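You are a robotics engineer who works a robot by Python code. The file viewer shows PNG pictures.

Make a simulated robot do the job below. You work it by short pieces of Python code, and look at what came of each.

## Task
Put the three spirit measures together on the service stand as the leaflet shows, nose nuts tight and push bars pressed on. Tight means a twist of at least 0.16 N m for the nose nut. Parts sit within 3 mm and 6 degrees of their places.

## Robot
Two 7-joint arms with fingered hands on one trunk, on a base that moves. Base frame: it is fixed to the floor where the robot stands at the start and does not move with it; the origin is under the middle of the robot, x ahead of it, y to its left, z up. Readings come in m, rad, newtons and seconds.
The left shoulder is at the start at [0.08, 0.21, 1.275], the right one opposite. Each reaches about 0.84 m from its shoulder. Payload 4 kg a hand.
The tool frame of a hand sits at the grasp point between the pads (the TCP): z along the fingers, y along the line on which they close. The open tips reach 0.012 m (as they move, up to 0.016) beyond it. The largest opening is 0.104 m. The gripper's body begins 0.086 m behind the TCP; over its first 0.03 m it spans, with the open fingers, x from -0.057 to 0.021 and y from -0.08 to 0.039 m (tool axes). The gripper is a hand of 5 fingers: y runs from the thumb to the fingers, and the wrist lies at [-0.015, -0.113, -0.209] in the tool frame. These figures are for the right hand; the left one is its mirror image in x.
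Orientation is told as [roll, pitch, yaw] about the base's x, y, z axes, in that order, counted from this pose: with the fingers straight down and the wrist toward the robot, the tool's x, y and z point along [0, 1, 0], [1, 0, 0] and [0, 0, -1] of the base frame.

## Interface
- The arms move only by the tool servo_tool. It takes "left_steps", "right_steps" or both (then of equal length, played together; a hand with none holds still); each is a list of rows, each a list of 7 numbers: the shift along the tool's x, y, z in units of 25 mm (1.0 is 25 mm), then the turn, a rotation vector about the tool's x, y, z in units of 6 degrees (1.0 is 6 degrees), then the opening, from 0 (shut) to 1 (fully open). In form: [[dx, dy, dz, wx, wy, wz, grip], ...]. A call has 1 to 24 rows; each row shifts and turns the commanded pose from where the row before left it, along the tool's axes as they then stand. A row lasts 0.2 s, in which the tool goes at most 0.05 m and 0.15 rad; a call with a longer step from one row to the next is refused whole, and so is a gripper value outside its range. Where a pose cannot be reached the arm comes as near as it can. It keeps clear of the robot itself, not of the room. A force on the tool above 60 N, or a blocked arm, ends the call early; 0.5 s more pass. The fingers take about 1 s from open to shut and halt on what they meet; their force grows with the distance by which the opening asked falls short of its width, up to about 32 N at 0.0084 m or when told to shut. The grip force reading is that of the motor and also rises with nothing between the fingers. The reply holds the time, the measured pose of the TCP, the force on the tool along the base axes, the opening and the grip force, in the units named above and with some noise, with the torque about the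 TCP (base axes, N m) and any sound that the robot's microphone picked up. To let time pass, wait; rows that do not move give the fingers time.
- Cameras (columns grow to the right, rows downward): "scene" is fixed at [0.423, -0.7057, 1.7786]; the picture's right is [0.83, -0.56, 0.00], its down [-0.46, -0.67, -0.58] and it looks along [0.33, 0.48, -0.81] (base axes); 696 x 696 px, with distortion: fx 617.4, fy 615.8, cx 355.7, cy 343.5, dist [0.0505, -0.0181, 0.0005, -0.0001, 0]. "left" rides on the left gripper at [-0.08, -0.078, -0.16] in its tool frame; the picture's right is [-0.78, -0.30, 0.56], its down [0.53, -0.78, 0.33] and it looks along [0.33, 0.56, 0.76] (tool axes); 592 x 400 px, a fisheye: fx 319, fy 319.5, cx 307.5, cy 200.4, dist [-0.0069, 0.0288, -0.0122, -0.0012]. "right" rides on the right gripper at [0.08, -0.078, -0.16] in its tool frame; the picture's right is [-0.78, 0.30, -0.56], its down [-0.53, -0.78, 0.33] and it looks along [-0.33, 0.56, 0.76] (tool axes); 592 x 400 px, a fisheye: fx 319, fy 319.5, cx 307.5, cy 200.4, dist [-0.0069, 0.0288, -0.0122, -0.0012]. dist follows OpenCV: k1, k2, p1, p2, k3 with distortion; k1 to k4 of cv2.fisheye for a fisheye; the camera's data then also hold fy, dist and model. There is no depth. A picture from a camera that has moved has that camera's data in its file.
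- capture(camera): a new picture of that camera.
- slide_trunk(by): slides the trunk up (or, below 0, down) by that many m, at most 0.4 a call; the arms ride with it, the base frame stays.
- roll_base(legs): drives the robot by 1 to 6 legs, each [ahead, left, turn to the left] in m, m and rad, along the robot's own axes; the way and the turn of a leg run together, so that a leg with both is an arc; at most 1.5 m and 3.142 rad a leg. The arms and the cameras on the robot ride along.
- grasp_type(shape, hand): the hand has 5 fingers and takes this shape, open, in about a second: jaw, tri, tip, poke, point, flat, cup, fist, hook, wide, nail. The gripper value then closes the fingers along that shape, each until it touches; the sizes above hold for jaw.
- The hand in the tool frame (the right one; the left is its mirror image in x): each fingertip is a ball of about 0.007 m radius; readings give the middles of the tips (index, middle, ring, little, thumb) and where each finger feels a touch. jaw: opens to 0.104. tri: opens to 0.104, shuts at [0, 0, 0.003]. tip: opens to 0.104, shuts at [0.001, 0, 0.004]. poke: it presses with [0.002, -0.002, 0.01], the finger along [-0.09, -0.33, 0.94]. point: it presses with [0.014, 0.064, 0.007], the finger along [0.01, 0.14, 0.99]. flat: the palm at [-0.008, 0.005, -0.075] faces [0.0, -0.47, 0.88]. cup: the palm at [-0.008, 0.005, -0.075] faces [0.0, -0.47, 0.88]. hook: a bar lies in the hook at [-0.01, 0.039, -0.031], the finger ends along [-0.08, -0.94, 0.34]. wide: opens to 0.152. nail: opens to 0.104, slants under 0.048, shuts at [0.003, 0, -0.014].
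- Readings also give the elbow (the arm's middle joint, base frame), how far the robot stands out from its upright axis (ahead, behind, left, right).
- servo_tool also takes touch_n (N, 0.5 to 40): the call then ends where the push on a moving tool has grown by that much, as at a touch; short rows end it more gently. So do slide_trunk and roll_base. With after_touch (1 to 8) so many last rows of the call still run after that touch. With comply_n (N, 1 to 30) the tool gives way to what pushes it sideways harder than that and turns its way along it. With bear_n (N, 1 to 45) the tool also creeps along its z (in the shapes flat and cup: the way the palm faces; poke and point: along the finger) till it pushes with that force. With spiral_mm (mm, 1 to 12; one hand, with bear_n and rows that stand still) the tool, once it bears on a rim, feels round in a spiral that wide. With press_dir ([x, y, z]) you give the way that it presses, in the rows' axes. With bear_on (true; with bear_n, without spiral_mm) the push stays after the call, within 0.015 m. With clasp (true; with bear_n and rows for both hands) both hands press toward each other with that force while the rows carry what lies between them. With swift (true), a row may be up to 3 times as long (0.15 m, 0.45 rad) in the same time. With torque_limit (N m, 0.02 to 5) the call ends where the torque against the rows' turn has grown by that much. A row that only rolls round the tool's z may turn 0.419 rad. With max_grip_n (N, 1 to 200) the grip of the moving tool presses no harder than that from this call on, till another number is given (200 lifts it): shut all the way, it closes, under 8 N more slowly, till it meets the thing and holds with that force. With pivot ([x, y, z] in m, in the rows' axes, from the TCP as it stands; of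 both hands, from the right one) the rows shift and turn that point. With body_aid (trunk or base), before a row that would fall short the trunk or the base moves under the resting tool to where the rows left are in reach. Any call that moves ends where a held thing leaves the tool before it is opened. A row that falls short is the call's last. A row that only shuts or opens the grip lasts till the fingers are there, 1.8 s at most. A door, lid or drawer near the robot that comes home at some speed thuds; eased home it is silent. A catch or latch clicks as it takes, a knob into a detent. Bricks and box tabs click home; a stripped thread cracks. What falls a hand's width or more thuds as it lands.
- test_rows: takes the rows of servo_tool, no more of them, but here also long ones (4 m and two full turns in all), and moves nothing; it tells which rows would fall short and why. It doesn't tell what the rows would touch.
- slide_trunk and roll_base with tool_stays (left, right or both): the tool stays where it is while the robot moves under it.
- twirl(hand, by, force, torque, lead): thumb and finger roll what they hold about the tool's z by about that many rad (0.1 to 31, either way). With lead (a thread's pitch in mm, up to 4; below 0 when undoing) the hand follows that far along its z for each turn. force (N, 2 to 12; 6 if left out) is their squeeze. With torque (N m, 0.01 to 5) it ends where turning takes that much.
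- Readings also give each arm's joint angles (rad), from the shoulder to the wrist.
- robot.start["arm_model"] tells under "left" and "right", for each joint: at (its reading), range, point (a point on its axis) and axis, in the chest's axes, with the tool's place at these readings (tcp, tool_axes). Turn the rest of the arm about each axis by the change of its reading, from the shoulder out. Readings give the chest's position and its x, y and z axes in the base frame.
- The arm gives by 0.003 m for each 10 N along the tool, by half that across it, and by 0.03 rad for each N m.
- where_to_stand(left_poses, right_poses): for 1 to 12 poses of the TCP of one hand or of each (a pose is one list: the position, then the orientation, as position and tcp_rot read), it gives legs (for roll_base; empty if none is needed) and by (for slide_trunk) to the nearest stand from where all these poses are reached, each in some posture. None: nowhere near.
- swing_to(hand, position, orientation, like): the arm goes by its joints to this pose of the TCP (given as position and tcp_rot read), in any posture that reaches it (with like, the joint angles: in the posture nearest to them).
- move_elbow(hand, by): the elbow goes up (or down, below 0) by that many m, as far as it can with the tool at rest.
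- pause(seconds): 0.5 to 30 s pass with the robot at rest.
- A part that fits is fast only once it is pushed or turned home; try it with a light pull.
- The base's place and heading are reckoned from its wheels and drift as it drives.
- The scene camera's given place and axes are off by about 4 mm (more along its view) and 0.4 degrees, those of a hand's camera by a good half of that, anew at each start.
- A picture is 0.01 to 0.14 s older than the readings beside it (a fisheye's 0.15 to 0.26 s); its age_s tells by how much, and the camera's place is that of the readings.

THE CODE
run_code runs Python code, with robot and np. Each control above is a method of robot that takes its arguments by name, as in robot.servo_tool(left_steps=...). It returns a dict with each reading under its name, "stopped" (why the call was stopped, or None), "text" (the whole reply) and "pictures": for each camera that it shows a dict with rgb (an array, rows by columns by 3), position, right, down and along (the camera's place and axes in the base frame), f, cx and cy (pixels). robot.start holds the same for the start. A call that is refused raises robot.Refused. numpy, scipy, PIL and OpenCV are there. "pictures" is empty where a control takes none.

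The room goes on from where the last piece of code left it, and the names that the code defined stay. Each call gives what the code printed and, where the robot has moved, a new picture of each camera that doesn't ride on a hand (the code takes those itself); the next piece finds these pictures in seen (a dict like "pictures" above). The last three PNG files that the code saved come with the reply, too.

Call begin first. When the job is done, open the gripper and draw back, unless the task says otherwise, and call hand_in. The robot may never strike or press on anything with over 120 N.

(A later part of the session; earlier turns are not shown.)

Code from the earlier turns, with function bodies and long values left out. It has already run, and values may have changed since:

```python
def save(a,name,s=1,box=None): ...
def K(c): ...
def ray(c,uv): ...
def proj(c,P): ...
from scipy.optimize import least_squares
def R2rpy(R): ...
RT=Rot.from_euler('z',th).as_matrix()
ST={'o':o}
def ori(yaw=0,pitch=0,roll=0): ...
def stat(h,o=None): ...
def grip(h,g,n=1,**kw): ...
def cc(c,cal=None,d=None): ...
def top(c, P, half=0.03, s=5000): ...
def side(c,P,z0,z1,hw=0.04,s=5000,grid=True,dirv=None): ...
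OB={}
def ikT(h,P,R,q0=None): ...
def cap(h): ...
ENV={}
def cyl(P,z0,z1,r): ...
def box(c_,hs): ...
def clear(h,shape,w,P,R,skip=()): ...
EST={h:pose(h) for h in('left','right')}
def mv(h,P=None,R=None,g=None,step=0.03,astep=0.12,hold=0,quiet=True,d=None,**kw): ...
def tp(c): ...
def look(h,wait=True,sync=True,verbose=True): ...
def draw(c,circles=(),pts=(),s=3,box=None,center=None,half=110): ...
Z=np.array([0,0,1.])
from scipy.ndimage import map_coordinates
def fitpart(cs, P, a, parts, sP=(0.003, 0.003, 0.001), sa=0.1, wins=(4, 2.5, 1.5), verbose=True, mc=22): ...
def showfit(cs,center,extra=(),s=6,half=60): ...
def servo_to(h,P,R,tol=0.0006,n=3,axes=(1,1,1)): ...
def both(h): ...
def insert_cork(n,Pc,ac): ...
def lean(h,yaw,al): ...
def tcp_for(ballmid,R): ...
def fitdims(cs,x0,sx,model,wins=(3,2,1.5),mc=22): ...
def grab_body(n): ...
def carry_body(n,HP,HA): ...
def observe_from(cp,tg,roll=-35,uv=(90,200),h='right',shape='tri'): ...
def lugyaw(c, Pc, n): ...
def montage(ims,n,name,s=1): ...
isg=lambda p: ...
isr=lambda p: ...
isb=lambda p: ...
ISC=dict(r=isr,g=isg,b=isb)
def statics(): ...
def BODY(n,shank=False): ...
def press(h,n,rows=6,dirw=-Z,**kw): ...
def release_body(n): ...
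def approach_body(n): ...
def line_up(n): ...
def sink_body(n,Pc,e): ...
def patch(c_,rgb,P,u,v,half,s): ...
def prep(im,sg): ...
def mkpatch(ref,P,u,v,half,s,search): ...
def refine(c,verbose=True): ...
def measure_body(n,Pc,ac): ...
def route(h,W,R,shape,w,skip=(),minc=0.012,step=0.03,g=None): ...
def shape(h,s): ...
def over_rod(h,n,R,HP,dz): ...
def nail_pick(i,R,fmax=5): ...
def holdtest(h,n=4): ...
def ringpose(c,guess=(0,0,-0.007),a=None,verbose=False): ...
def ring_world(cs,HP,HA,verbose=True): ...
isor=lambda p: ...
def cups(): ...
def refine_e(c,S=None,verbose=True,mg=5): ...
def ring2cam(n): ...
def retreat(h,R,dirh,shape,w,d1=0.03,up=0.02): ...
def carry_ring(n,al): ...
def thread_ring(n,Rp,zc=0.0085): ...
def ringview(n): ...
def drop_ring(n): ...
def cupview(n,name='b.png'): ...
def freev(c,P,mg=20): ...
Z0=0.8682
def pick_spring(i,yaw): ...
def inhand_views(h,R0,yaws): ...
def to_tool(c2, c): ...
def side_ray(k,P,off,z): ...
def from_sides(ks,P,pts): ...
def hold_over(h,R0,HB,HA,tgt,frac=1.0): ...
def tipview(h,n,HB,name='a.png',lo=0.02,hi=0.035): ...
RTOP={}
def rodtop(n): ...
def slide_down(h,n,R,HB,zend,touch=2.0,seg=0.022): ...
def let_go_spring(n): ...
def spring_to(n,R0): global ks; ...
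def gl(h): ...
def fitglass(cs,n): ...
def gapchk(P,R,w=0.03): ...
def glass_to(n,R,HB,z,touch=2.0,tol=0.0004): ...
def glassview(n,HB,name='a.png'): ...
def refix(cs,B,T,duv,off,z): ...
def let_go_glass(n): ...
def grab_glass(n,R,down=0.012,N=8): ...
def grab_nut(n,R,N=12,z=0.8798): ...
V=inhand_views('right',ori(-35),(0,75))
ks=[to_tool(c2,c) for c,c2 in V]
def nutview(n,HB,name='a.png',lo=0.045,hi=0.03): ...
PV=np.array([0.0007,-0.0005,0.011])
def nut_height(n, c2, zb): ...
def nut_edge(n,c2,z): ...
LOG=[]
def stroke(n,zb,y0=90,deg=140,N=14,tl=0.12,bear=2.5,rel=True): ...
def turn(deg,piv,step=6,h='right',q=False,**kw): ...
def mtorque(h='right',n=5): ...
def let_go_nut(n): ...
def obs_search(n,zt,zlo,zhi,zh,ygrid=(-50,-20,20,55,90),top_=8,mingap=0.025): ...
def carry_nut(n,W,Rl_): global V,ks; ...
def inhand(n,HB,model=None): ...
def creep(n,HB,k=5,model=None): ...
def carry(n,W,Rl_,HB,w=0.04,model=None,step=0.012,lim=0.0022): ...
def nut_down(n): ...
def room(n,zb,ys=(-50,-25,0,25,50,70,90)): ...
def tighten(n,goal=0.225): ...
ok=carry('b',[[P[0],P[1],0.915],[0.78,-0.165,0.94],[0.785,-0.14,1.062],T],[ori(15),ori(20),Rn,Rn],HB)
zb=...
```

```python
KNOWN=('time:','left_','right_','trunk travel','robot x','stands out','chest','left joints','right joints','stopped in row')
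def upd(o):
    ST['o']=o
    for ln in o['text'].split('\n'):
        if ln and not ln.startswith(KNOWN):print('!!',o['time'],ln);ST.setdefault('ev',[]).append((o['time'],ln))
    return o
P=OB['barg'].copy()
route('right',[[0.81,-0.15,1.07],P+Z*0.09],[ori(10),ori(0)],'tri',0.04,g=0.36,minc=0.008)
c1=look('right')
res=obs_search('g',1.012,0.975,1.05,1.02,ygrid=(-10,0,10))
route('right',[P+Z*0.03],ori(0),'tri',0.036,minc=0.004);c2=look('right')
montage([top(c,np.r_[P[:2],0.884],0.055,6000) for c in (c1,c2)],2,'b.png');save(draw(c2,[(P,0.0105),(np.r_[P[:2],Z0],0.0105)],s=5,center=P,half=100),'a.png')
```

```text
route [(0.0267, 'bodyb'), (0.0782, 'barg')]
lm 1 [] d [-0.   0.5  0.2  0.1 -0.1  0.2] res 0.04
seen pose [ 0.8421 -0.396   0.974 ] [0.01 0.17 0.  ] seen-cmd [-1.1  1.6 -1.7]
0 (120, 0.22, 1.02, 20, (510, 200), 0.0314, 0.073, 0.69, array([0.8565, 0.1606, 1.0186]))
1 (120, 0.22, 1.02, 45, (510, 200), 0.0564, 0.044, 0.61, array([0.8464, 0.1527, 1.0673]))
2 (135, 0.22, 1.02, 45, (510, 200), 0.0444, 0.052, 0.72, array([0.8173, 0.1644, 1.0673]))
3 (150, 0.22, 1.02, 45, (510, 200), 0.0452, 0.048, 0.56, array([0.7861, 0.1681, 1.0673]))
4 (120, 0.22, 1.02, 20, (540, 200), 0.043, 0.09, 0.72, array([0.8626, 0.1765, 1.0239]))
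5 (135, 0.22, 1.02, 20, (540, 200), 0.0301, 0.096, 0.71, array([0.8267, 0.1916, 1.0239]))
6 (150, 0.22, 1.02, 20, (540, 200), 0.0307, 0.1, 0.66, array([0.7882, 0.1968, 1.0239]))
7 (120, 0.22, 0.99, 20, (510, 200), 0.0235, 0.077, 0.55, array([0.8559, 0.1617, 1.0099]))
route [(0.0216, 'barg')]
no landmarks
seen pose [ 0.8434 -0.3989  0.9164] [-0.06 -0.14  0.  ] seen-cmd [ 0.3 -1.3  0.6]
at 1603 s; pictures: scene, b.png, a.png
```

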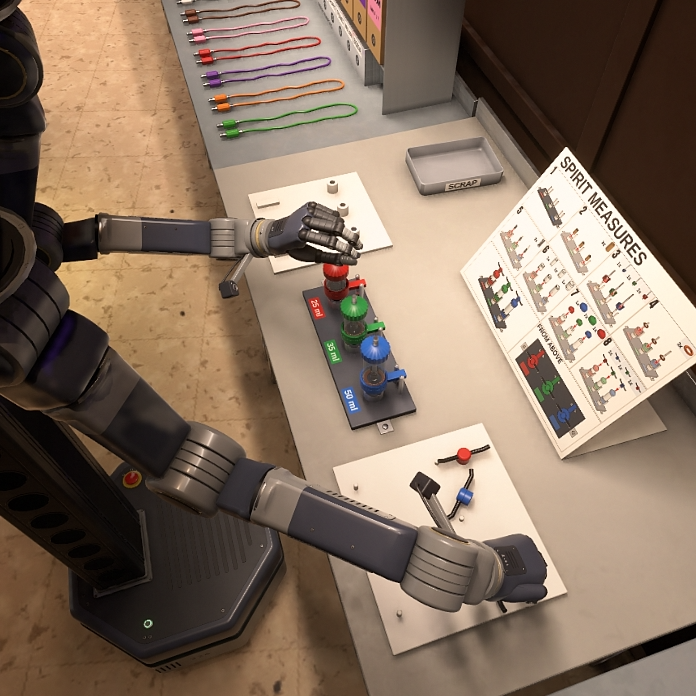

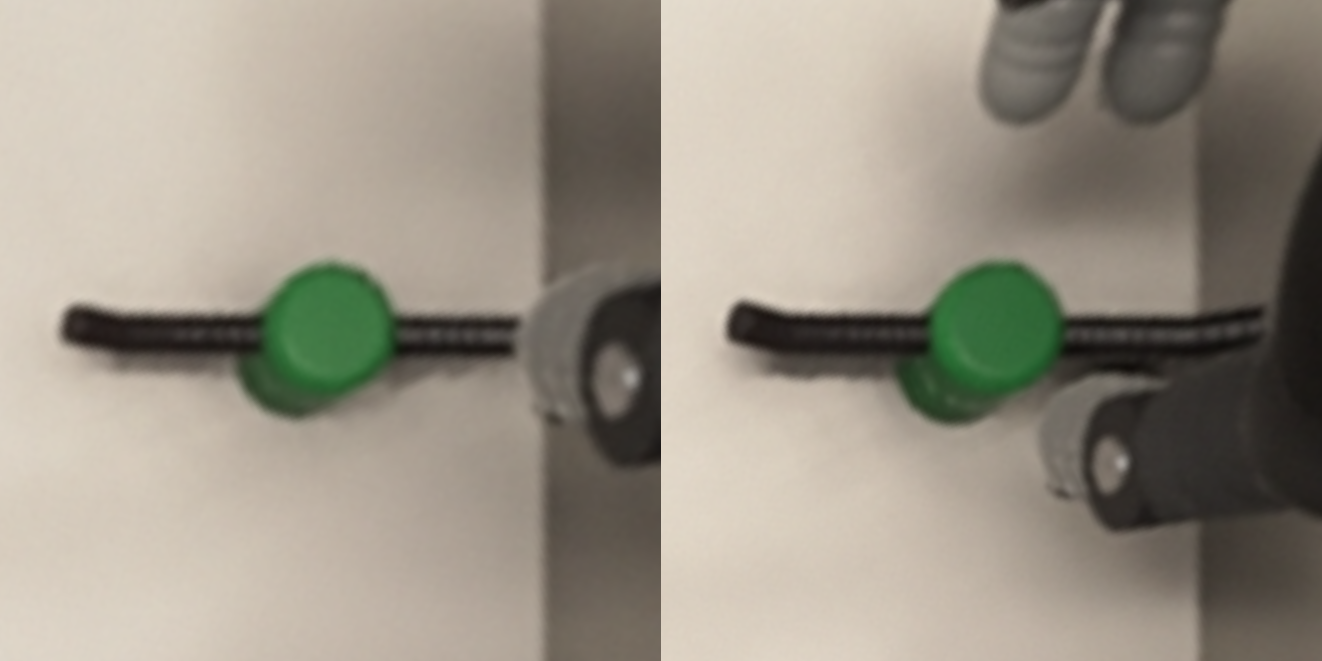

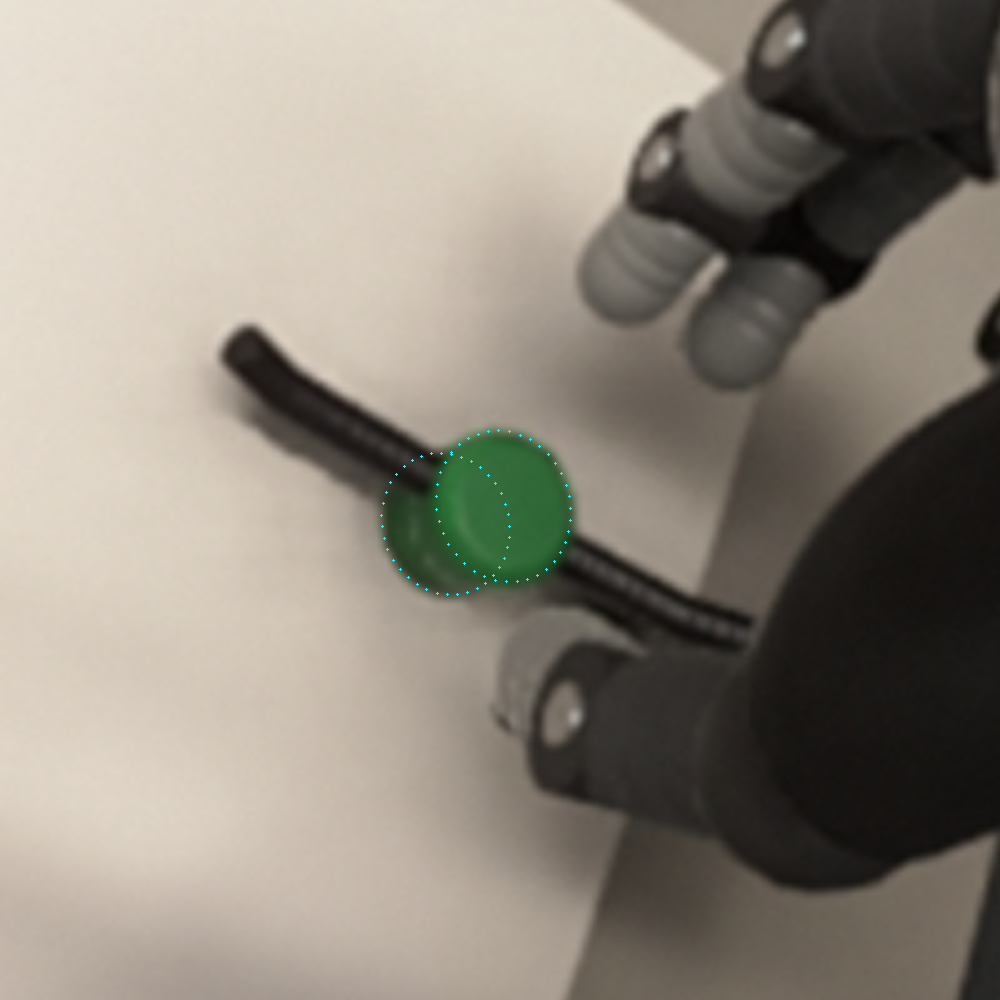

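```python
Po,Ro=res[4][9:11];Pl,Rl=EST['left']
route('left',[np.r_[Pl[:2],1.09],np.r_[Po[:2],1.09],Po],[Rl,Ro,Ro],'tri',0.02)
HUB=[(0,0.0102),(0.0175,0.0105)]
def grab_bar(n,R,N=6,z=0.8805):
    P=np.r_[OB['bar'+n][:2],Z0];Pg=np.r_[P[:2],z]
    route('right',[Pg+Z*0.03],R,'tri',0.036,minc=0.004,g=0.33);servo_to('right',Pg+Z*0.03,R,0.001,2)
    o=mv('right',Pg+Z*0.004,R,step=0.006,touch_n=3);assert not o['stopped']
    c=servo_to('right',Pg+Z*0.003,R,0.0007,3);Pc,ac=fitpart([c],P,Z,[(HUB,ISC[n])],sP=(.002,.002,.0002),sa=0.005);ims=showfit([c],P+Z*0.01,s=5,half=70)
    Pg[:2]=Pc[:2]-R[:2,1]*0.0005;o=mv('right',Pg,R,step=0.001,touch_n=2)
    o=grip('right',0.0,1,max_grip_n=N);upd(robot.pause(seconds=1));stat('right');print(ST['o']['right_fingertips'])
    c=look('right');Pc,ac=fitpart([c],Pc,Z,[(HUB,ISC[n])],sP=(.003,.003,.0003),sa=0.02);Pt,Rt=tp(c);ims+=showfit([c],P+Z*0.01,s=5,half=70);montage(ims,2,'a.png')
    return Rt.T@(Pc-Pt),Rt.T@ac
HB,HA=grab_bar('g',ori(0));print(HB,HA)
creep('g',HB,1,HUB);o=mv('right',d=Z*0.004,step=0.002,touch_n=3);creep('g',HB,3,HUB)
```

```text
route [(0.0484, 'bodyg'), (0.0602, 'bodyr'), (0.043, 'nutOnr')]
route [(0.0172, 'barg')]
servo err mm [-1.9  0.   0.6] tries 1
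servo err mm [-1.8 -0.2 -0.2] tries 2
fit [ 0.8429 -0.3981  0.8682] tilt deg [-0.1 -0.1] dr 0.44 n [[63]] med 0.15
right t 1618.1 P [ 0.8419 -0.3981  0.8817] rpy [ 0.4 -0.6  0. ] F [3.4 1.5 0.2] T [-0.01 -0.01 -0.02] w 0.0139 gf 6.1 stopped: None
    left_mean force: [-0.21, 0.0, -0.05] | right_mean force: [3.3, 0.11, -0.1] | right_touch: [[0.0071, 0.0093, 0.0031], [-0.0064, 0.0082, 0.0028], -, -, [0.0011, -0.0112, 0.0034]]
[[0.009, 0.0133, 0.0056], [-0.0072, 0.0121, 0.0039], [-0.0245, -0.0048, -0.0653], [-0.0371, -0.0044, -0.0694], [0.0, -0.0169, 0.0023]]
no landmarks
seen pose [ 0.8412 -0.3979  0.8812] [ 0.39 -0.58  0.06] seen-cmd [-1.3  0.2  0.7]
fit [ 0.8416 -0.3978  0.8682] tilt deg [-0.1 -0.5] dr 0.52 n [[46]] med 0.17
[-0.      0.0003  0.013 ] [-0.0015  0.009  -1.    ]
1619.4 [-0.    0.38 12.99] 0.0139 6.2 [[7.2, 8.7, 3.0], [-6.8, 8.1, 3.0], [1.2, -11.1, 2.6]]
1621.2 [-0.53  0.42 12.99] 0.0142 6.4 [[7.2, 9.8, 3.9], [-6.6, 8.5, 4.2], [0.1, -11.2, 3.3]]
1622.0 [-0.46  0.39 12.99] 0.0142 5.9 [[6.9, 8.7, 4.7], [-7.1, 8.0, 3.7], [-1.1, -11.0, 2.5]]
1622.8 [-0.46  0.39 12.99] 0.0142 6.5 [[7.0, 9.5, 4.4], [-7.3, 7.6, 4.0], [0.0, -10.2, 2.9]]
at 1623 s; pictures: scene, a.png
```

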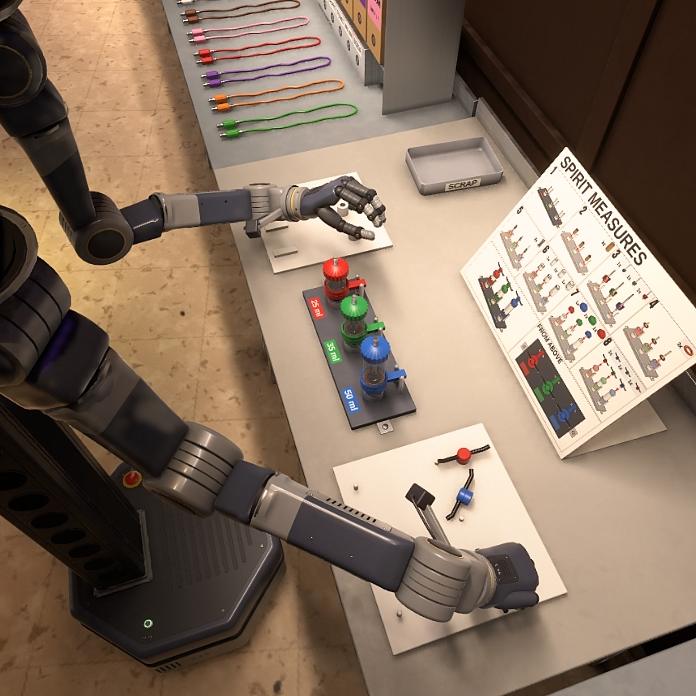

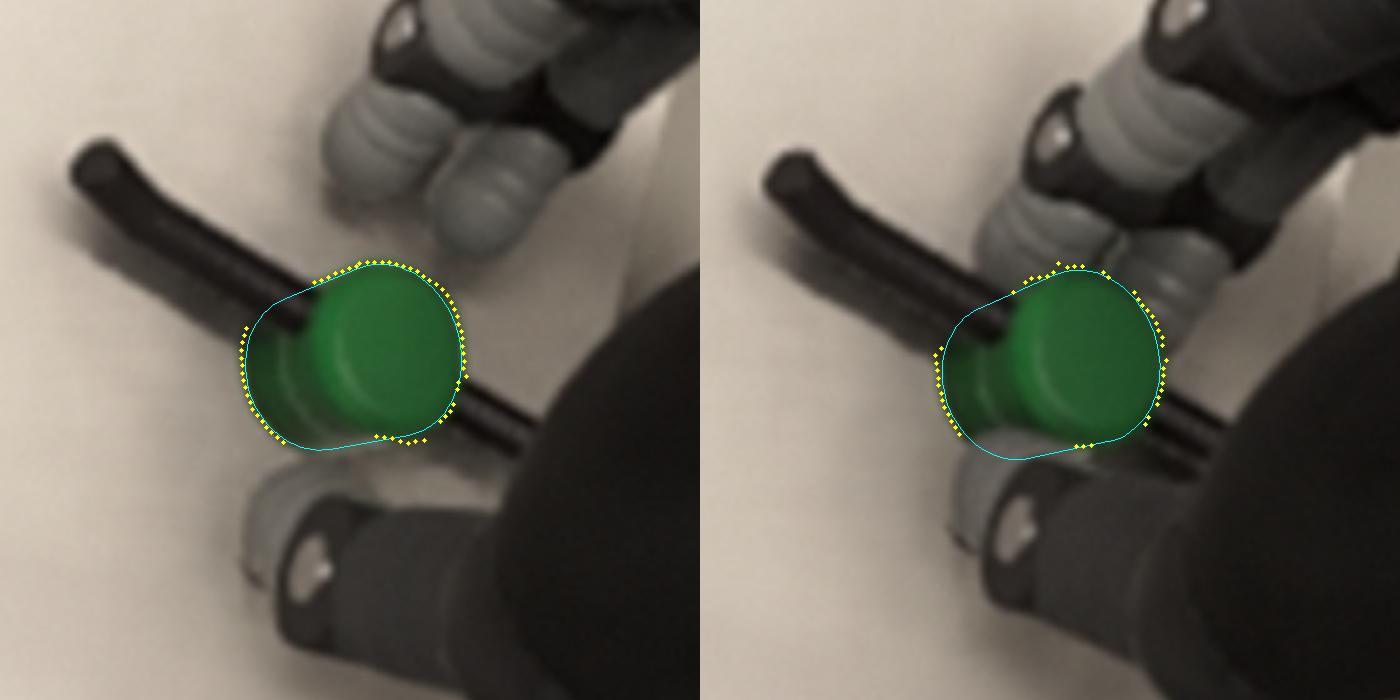

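```python
HUB=[(0,0.0107),(0.0175,0.011)]
print(mtorque(n=1))
F_=np.array(RT.T@np.array(ST['o']['right_mean force']));mv('right',d=np.r_[F_[:2]*0.00035,0],step=0.001);print(mtorque(n=1))
o=mv('right',d=Z*0.012,step=0.002,touch_n=4,quiet=False);HB=creep('g',HB,2,HUB);del ENV['barg']
ENV['pegs'].append(cyl([0.8429,-0.398],0.867,0.878,0.004))
c=cap('right');save(draw(c,[],s=5,center=EST['right'][0],half=100),'a.png')
```

```text
(array([ 0.0055, -0.0192,  0.01  ]), array([ 3.3113,  1.1512, -0.1   ]))
(array([ 0.011 ,  0.0343, -0.02  ]), array([ 0.4797, -1.319 ,  0.    ]))
right t 1626.4 P [ 0.8429 -0.3989  0.897 ] rpy [ 0.3 -0.6 -0. ] F [-0.5  0.5 -0.1] T [ 0.01  0.01 -0.04] w 0.0135 gf 5.9 stopped: None
    right_touch: [[0.0074, 0.0079, 0.0026], [-0.0071, 0.008, 0.004], -, -, [0.0, -0.0116, 0.0038]] | right joints allow a turn about the tool's z of: [2.269, -1.047]
    meas-cmd [ 0.8 -1.3 -0.2] 0.11
1627.2 [-0.66 -0.54 12.98] 0.0135 6.0 [[6.8, 8.0, 2.3], [-7.2, 8.3, 4.4], [-0.1, -11.4, 3.3]]
1628.0 [-0.66 -0.56 12.98] 0.0135 5.8 [[7.8, 7.8, 2.8], [-7.1, 7.7, 4.4], [-0.1, -12.0, 2.9]]
at 1628 s; pictures: scene, a.png
```

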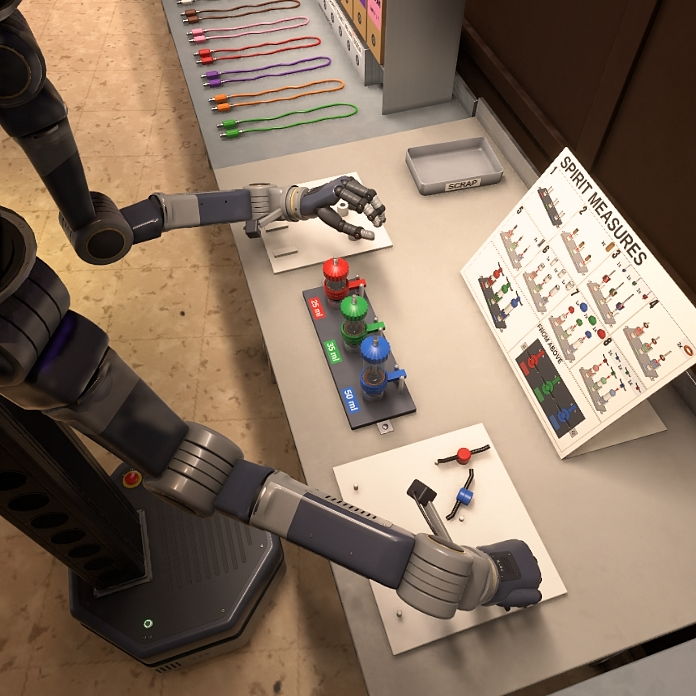

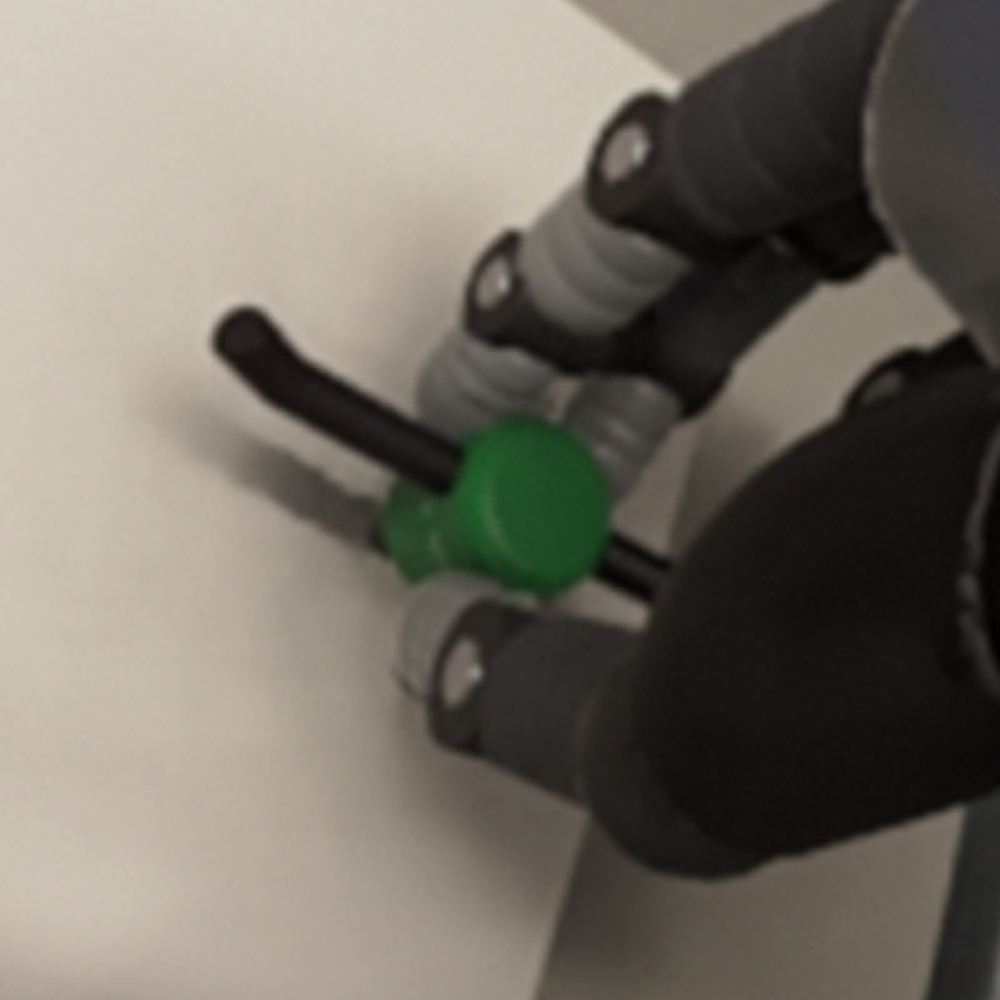

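```python
P=EST['right'][0];T=np.r_[RTOP['g'][:2],1.04]
ok=carry('g',[[P[0],P[1],0.925],[0.905,-0.17,0.925],[0.91,0.02,0.95],[0.885,0.035,1.04],T],[ori(0)]*5,HB,w=0.02,model=HUB,step=0.015);assert ok
V=inhand_views('right',ori(-45),(0,70));ks=[to_tool(c2,c) for c,c2 in V]
montage([side(k,np.zeros(3),-0.045,0.02,0.033,11000) for k in ks],2,'b.png');print([(c['nlm'],c2['nlm']) for c,c2 in V],[k['position'] for k in ks])
for cs in V:
    Pt,Rt=tp(cs[0]);Pc,ac=fitpart(list(cs),Pt+Rt@HB,Z,[(HUB,ISC['g'])],sP=(.003,.003,.002));print(Rt.T@(Pc-Pt),Rt.T@ac)
```

```text
route [(0.014, 'pegs')]
1628.7 [-0.67 -0.44 12.98] 0.0135 6.2
route [(0.024, 'barr')]
1632.4 [-0.68 -0.66 12.98] 0.0141 3.6
route [(0.0358, 'barr')]
right t 1633.8 P [ 0.9048 -0.1249  0.931 ] rpy [-0.2  0.1 -0.1] F [0.1 0.5 0.6] T [-0.03 -0.01  0.  ] w 0.002 gf 0.1 stopped: stopped in row 5 (right hand): the held thing left the tool; the commanded pose is now the measured one
    right joints allow a turn about the tool's z of: [1.92, -1.745] | stopped in row 5 (right hand): the held thing left the tool; the commanded pose is now the measured one
    meas-cmd [  -5.2 -144.9  -19. ] 0.22
Traceback (most recent call last):
  File "code175", line 2, in <module>
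    ok=carry('g',[[P[0],P[1],0.925],[0.905,-0.17,0.925],[0.91,0.02,0.95],[0.885,0.035,1.04],T],[ori(0)]*5,HB,w=0.02,model=HUB,step=0.015);assert ok
  File "code155", line 5, in carry
    route('right',[p_],[r_],'tri',w,step=step,minc=0.006)
    ~~~~~^^^^^^^^^^^^^^^^^^^^^^^^^^^^^^^^^^^^^^^^^^^^^^^^
  File "code61", line 8, in route
    if o['stopped']:raise RuntimeError('stopped')
                    ^^^^^^^^^^^^^^^^^^^^^^^^^^^^^
RuntimeError: stopped
at 1634 s; pictures: scene
```

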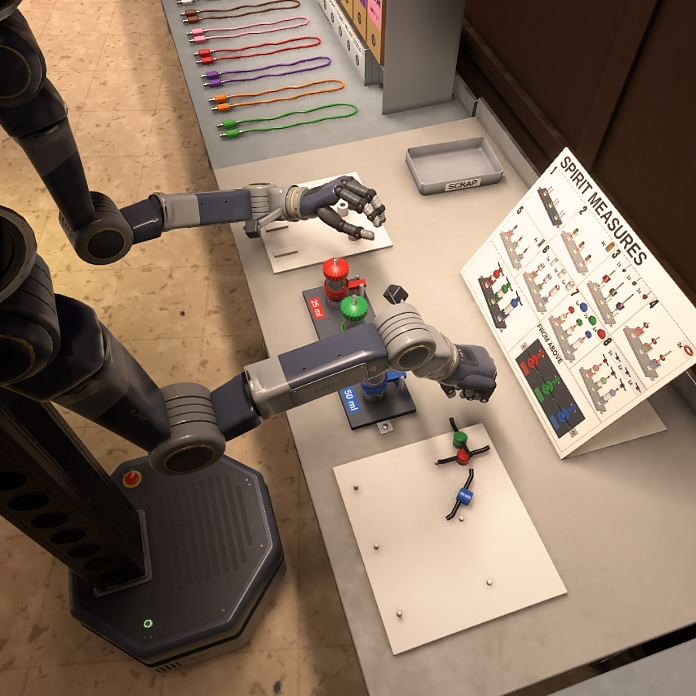

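```python
ENV['barg']=[box([0.90,-0.185,0.88],[0.02,0.05,0.015])]
route('right',[EST['right'][0]+Z*0.05,[0.895,-0.205,0.98]],ori(0),'tri',0.04,g=0.5)
c1=look('right');mv('right',[0.895,-0.215,0.97],ori(-60));c2=look('right')
montage([top(c,np.array([0.885,-0.215,0.884]),0.075,4800) for c in (c1,c2)],2,'b.png')
montage([draw(c,[],s=4,center=np.array([0.89,-0.2,0.88]),half=90) for c in (c1,c2)],2,'a.png')
```

```text
route [(0.0271, 'barg'), (0.0711, 'nutOnb')]
lm 17 ['t20'] d [-0.5 -0.1 -0.3 -0.2  0.4  0.2] res 0.07
seen pose [ 0.895  -0.2044  0.9773] [-0.17  0.18 -0.06] seen-cmd [-0.   0.6 -2.7]
lm 6 [] d [ 0.4  0.1 -1.   0.3  0.  -0.1] res 0.09
seen pose [ 0.8965 -0.2147  0.9708] [  0.28  -0.1  -60.25] seen-cmd [1.5 0.3 0.8]
at 1639 s; pictures: scene, b.png, a.png
```

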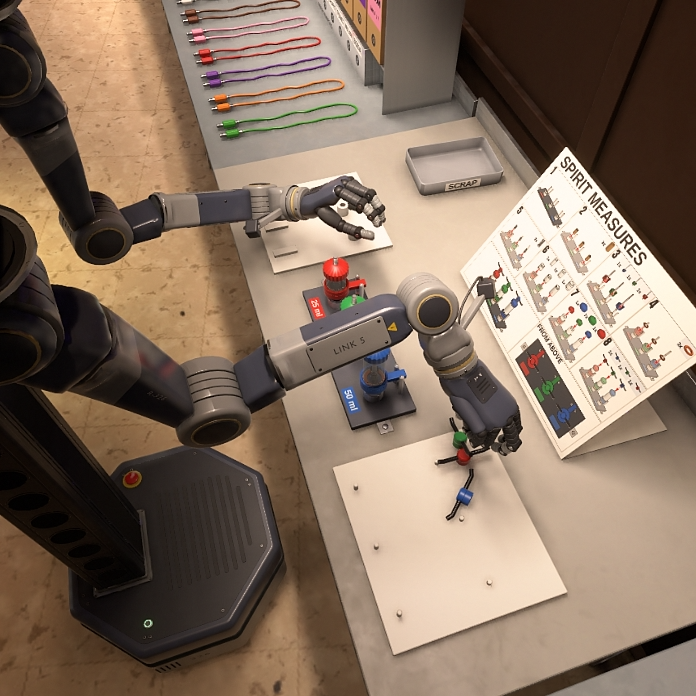

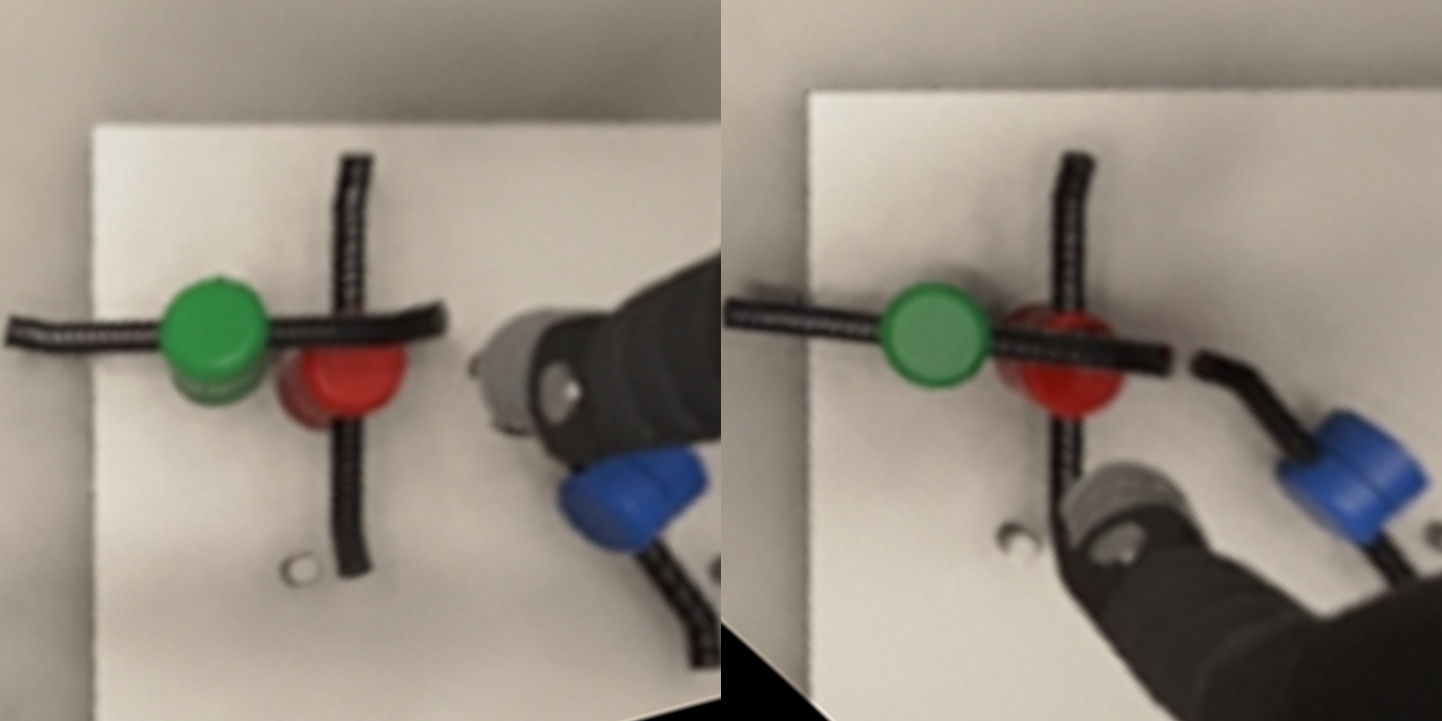

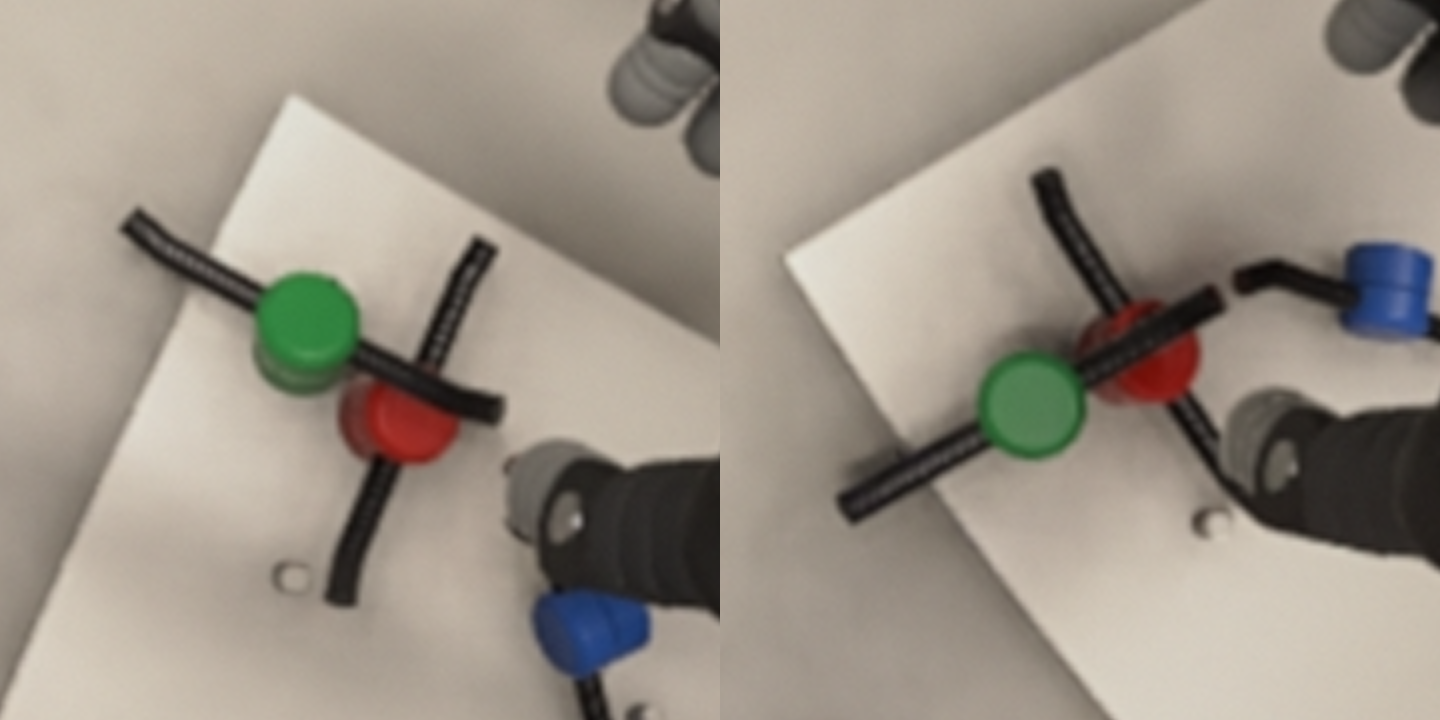

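```python
Pc,ac=fitpart([c1,c2],np.array([0.891,-0.190,0.871]),np.array([0,0.3,1]),[(HUB,ISC['g'])],sP=(.005,.005,.004),sa=0.3,wins=(6,4,2,1.5))
ims=showfit([c1,c2],Pc+Z*0.01,s=7,half=50);montage(ims,2,'a.png');print(Pc,ac)
GB=(Pc,ac)
def darkline(c,P0,P1,n=12,win=8):
    # centre points of a dark bar between two 3D guesses
    k=cc(c);a,b=proj(k,P0),proj(k,P1);t=(b-a)/np.linalg.norm(b-a);nn=np.array([-t[1],t[0]]);g=c['rgb'].astype(float).max(-1);out=[]
    s=np.arange(-win,win+.01,.25)
    for f in np.linspace(0,1,n):
        X=a+(b-a)*f+s[:,None]*nn;v=map_coordinates(g,[X[:,1],X[:,0]],order=1);lo=v.min();thr=(lo+min(v[:6].mean(),v[-6:].mean()))/2
        if thr-lo<12:continue
        j=np.where(v<thr)[0];out.append(a+(b-a)*f+nn*(s[j[0]]+s[j[-1]])/2)
    return np.array(out)
def fitbar(cs,C,d,segs=((-0.030,-0.014),(0.014,0.030)),sC=0.003,sd=0.3,it=3,verbose=True):
    C0=np.array(C,float);d0=np.array(d,float)/np.linalg.norm(d);u=np.cross(d0,[0.1,0.2,1]);u/=np.linalg.norm(u);v=np.cross(d0,u);x=np.zeros(4)
    def un(x):dd=d0+u*x[2]+v*x[3];return C0+u*x[0]+v*x[1],dd/np.linalg.norm(dd)
    for k in range(it):
        Cc,dd=un(x);ob=[]
        for c in cs:
            for a,b in segs:
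                U=darkline(c,Cc+dd*a,Cc+dd*b,win=9 if k==0 else 8)
                if len(U):ob+=[(cc(c)['position'],ray(cc(c),u_)) for u_ in U]
        O=np.array([o_[0] for o_ in ob]);D=np.array([o_[1] for o_ in ob])
        def f(x):
            Cc,dd=un(x);N=np.cross(D,dd);N/=np.linalg.norm(N,axis=1)[:,None];return np.r_[((O-Cc)*N).sum(1)/0.0002,x/np.r_[sC,sC,sd,sd]]
        x=least_squares(f,x,loss='cauchy',x_scale=[1e-3,1e-3,.02,.02]).x
    Cc,dd=un(x)
    if verbose:print('bar',Cc,dd,'az',np.degrees(np.arctan2(dd[1],dd[0])).round(1),'el',np.degrees(np.arcsin(dd[2])).round(1),'n',len(ob),'med mm',(np.median(abs(f(x)[:-4]))*0.2).round(2))
    return Cc,dd
d0=np.array([0.06,1,-0.3]);Cb,db=fitbar([c1,c2],Pc+ac*0.0135,d0,segs=((0.014,0.030),(-0.016,-0.013)))
```

```text
fit [ 0.8888 -0.1889  0.8703] tilt deg [ 6.3 17.6] dr -0.09 n [[38], [51]] med 0.095
[ 0.8888 -0.1889  0.8703] [0.1105 0.307  0.9453]
bar [ 0.8904 -0.1848  0.8828] [ 0.0615  0.9526 -0.2979] az 86.3 el -17.3 n 48 med mm 0.09
at 1639 s; pictures: a.png
```

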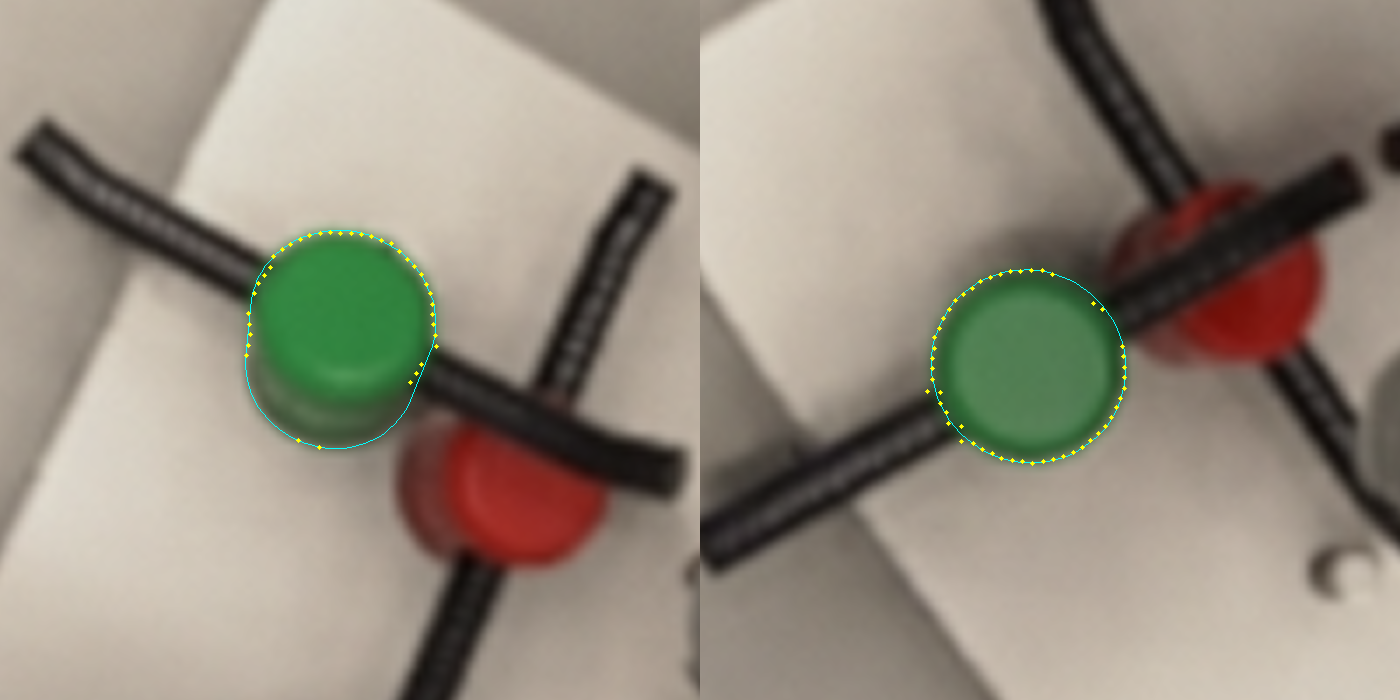

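```python
def frame_zx(z,x):
    z=np.array(z,float)/np.linalg.norm(z);x=np.array(x,float)-z*(z@x);x/=np.linalg.norm(x);return np.array([x,np.cross(z,x),z]).T
Pc,ac=GB;Rb=frame_zx(-ac,db);Pg=Pc+ac*0.0158
ENV['barr']=[cyl(OB['barr'],0.867,0.886,0.011),box([0.8849,-0.2121,0.884],[0.043,0.003,0.005])]
print(np.degrees(R2rpy(Rb)),clear('right','tri',0.032,Pg,Rb,('barg','table')),clear('right','tri',0.032,Pg,Rb,('barg',)),ikT('right',Pg,Rb)[1:3])
route('right',[Pg+ac*0.07,Pg+ac*0.028],Rb,'tri',0.032,minc=0.003,g=0.31,skip=('barg',),step=0.02)
c=servo_to('right',Pg+ac*0.028,Rb,0.001,2)
o=mv('right',Pg+ac*0.004,Rb,step=0.004,touch_n=2.5);assert not o['stopped']
c=servo_to('right',Pg+ac*0.003,Rb,0.0006,3);P2,a2=fitpart([c],Pc,ac,[(HUB,ISC['g'])],sP=(.002,.002,.0002),sa=0.01)
Pt,Rt=tp(c);print(Rt.T@(P2-Pt));montage(showfit([c],Pc+Z*0.01,s=5,half=90),1,'a.png')
```

```text
[-18.4113   4.9556  -5.2421] (np.float64(0.0062), 'barr', array([-0.009,  0.023,  0.004])) (np.float64(0.0026), 'table', array([0.009, 0.023, 0.004])) (np.float64(5.354829572035985e-07), np.float64(1.0715456784146369))
route [(0.0599, 'barr'), (0.0224, 'barr')]
servo err mm [ 0.4  0.2 -0.5] tries 1
servo err mm [-0.6  0.  -0.1] tries 1
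fit [ 0.8891 -0.1898  0.8703] tilt deg [ 6.3 17.5] dr 0.08 n [[61]] med 0.185
[-0.0009 -0.0002  0.0192]
at 1647 s; pictures: scene, a.png
```

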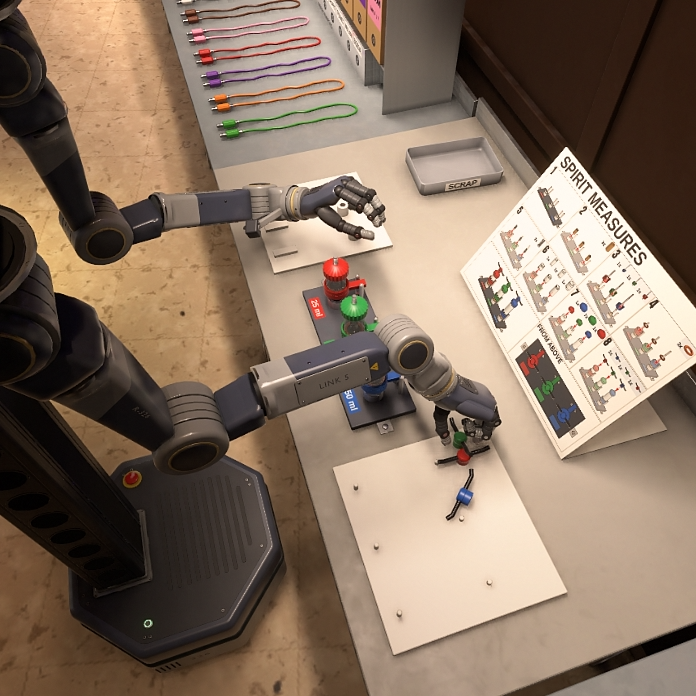

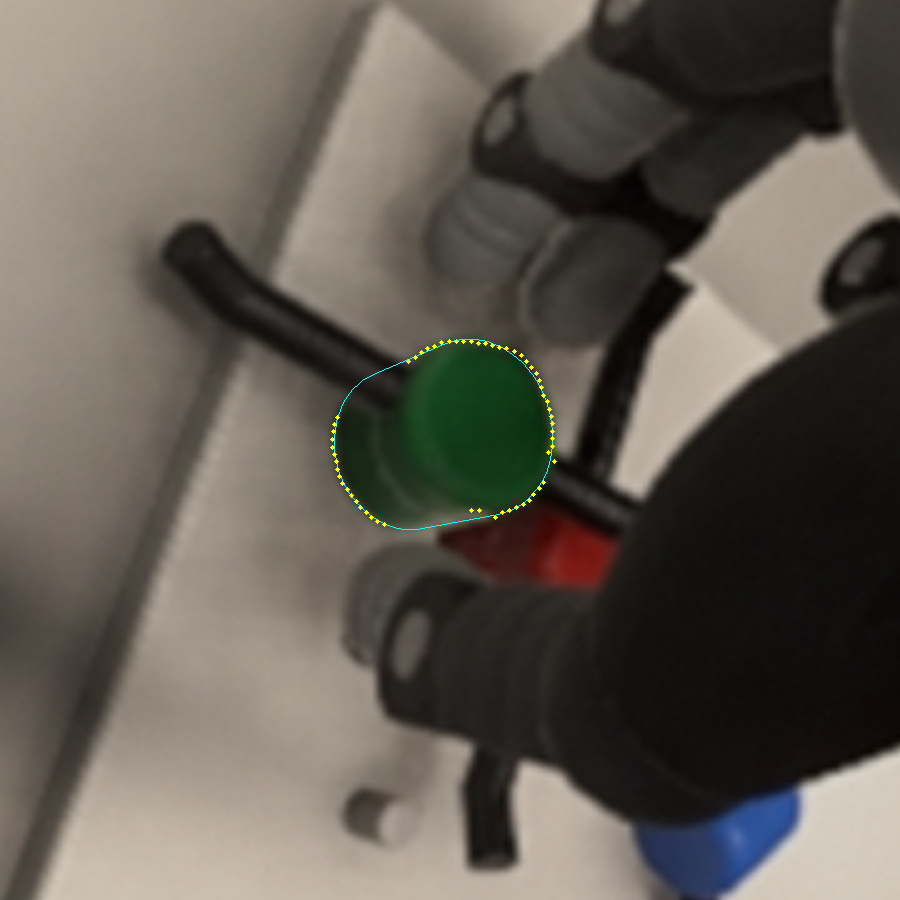

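```python
e=Rt@np.array([-0.0005,0.0002,0.0192-0.0152])
o=mv('right',d=e,step=0.001,touch_n=2);print(o['stopped'])
o=grip('right',0.0,1,max_grip_n=14);upd(robot.pause(seconds=1));stat('right');print(ST['o']['right_fingertips'])
HB=np.array([-0.0004,-0.0005,0.0152]);creep('g',HB,1,HUB)
mv('right',d=ac*0.008,step=0.002);HB=creep('g',HB,3,HUB)
c=cap('right');save(draw(c,[],s=5,center=EST['right'][0],half=100),'a.png')
```

```text
None
right t 1651.7 P [ 0.8905 -0.1854  0.8846] rpy [-18.5   4.8  -5.5] F [-0.3  0.3  1.7] T [ 0.04 -0.03 -0.04] w 0.0158 gf 9.9 stopped: None
    left_mean force: [0.2, -0.05, -0.19] | right_mean force: [0.23, -0.39, 1.11] | right_touch: [[0.0083, 0.0132, 0.0058], [-0.0059, 0.0101, 0.0029], -, -, [0.0021, -0.0084, 0.0019]]
[[0.0098, 0.0167, 0.0039], [-0.0098, 0.0139, 0.0041], [-0.0254, -0.0052, -0.0651], [-0.0366, -0.0045, -0.0715], [0.0012, -0.0138, 0.002]]
1652.5 [-0.24  2.84 14.86] 0.0157 10.1 [[6.4, 12.4, 5.3], [-6.2, 10.0, 2.5], [2.1, -8.6, 4.0]]
1654.6 [-0.57  2.43 15.  ] 0.0139 9.2 [[5.7, 11.2, 3.9], [-5.9, 10.0, 2.6], [0.5, -10.6, 3.7]]
1655.4 [-0.57  2.47 15.  ] 0.0139 10.1 [[6.2, 10.5, 4.3], [-6.0, 10.1, 2.5], [0.8, -10.2, 2.6]]
1656.2 [-0.6   2.47 15.01] 0.0139 10.1 [[5.9, 10.8, 4.0], [-6.1, 10.1, 2.2], [1.3, -10.3, 2.4]]
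at 1656 s; pictures: scene, a.png
```

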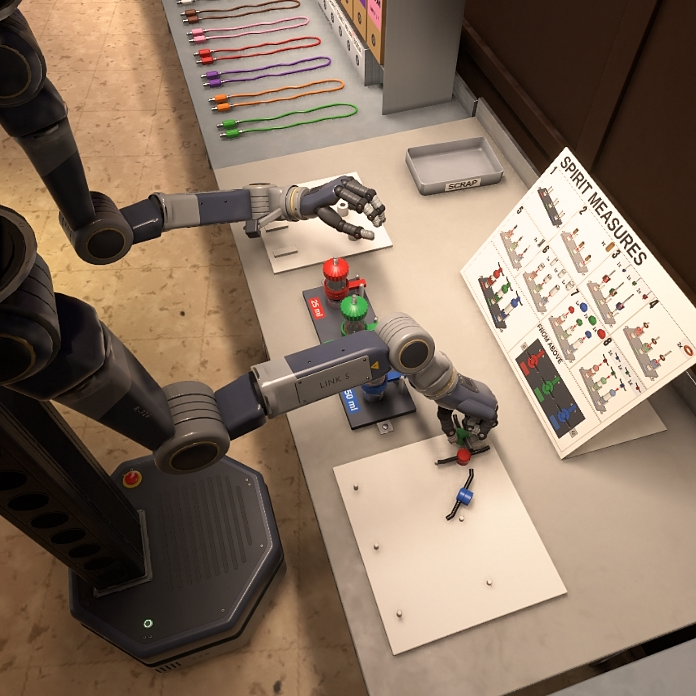

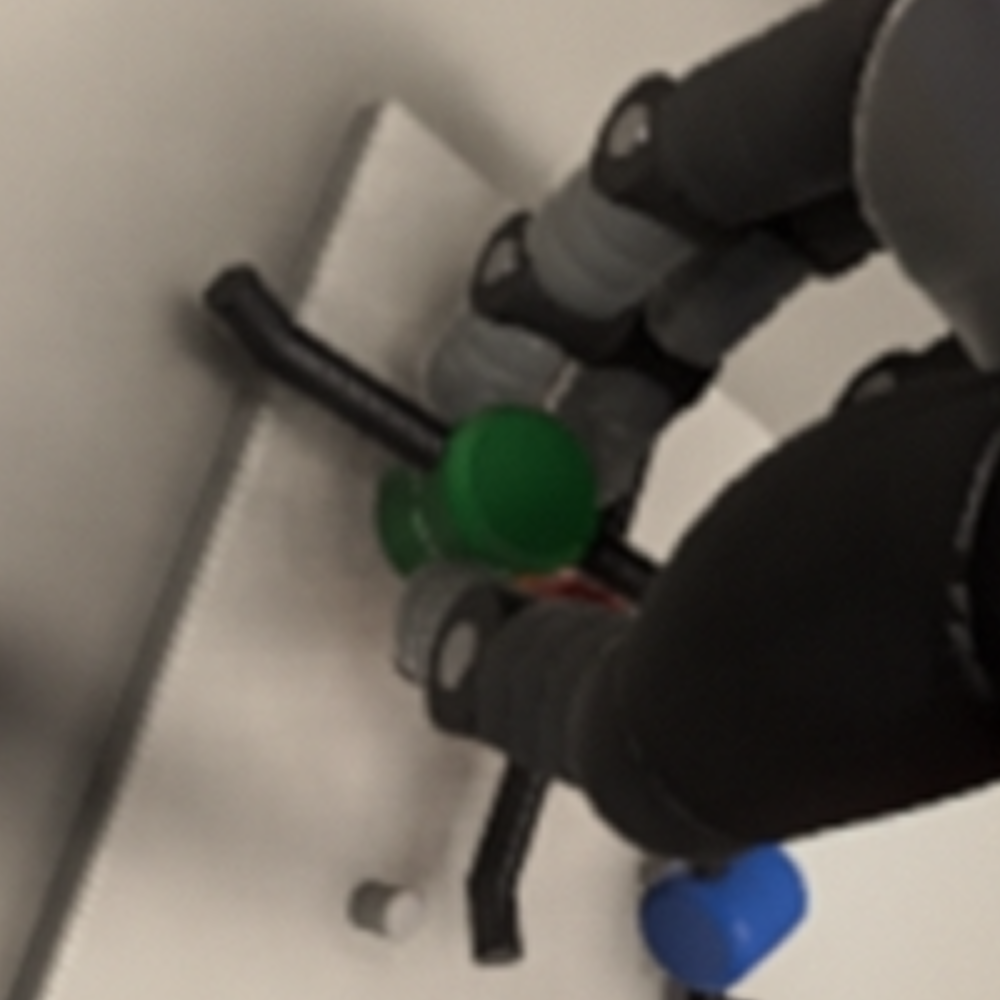

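```python
del ENV['barg']
def carry(n,W,Rl_,HB,w=0.04,model=None,step=0.012,lim=0.0022,fmin=0):
    x0=HB.copy()
    for p_,r_ in zip(W,Rl_):
        assert gapchk(p_,r_,w)>0.02
        route('right',[p_],[r_],'tri',w,step=step,minc=0.005)
        o=upd(robot.pause(seconds=0.5));x=inhand(n,x0,model);print(o['time'],(x*1000).round(2),o['right_grip_width'],o['right_gripper_force'],[np.round(np.array(t)*1000,1).tolist() for t in o['right_touch'] if t])
        if abs(x[0]-HB[0])>lim or o['right_gripper_force']<fmin:print('CREEP/SAG');return False
        x0=x
    return True
P=EST['right'][0];mv('right',d=[0.002,0.008,0.006],step=0.003)
ok=carry('g',[[0.90,-0.15,0.90],[0.912,-0.09,0.893],[0.915,0.04,0.893]],[ori(0),ori(0),ori(0)],HB,w=0.02,model=HUB,step=0.01,fmin=6)
```

```text
route [(0.016, 'table')]
1659.0 [-0.87  2.17 15.  ] 0.0141 9.7 [[6.5, 10.2, 3.2], [-6.1, 9.7, 2.5], [0.9, -9.9, 2.9]]
route [(0.015, 'table')]
1661.4 [-0.57  2.16 15.  ] 0.0147 10.1 [[6.2, 10.8, 3.3], [-6.1, 8.1, 3.6], [0.4, -9.0, 2.4]]
route [(0.0083, 'bodyb')]
1665.3 [-0.52  2.03 15.  ] 0.0158 10.0 [[5.3, 10.3, 2.1], [-6.3, 9.3, 3.2], [-0.5, -10.2, 2.4]]
at 1665 s; pictures: scene
```

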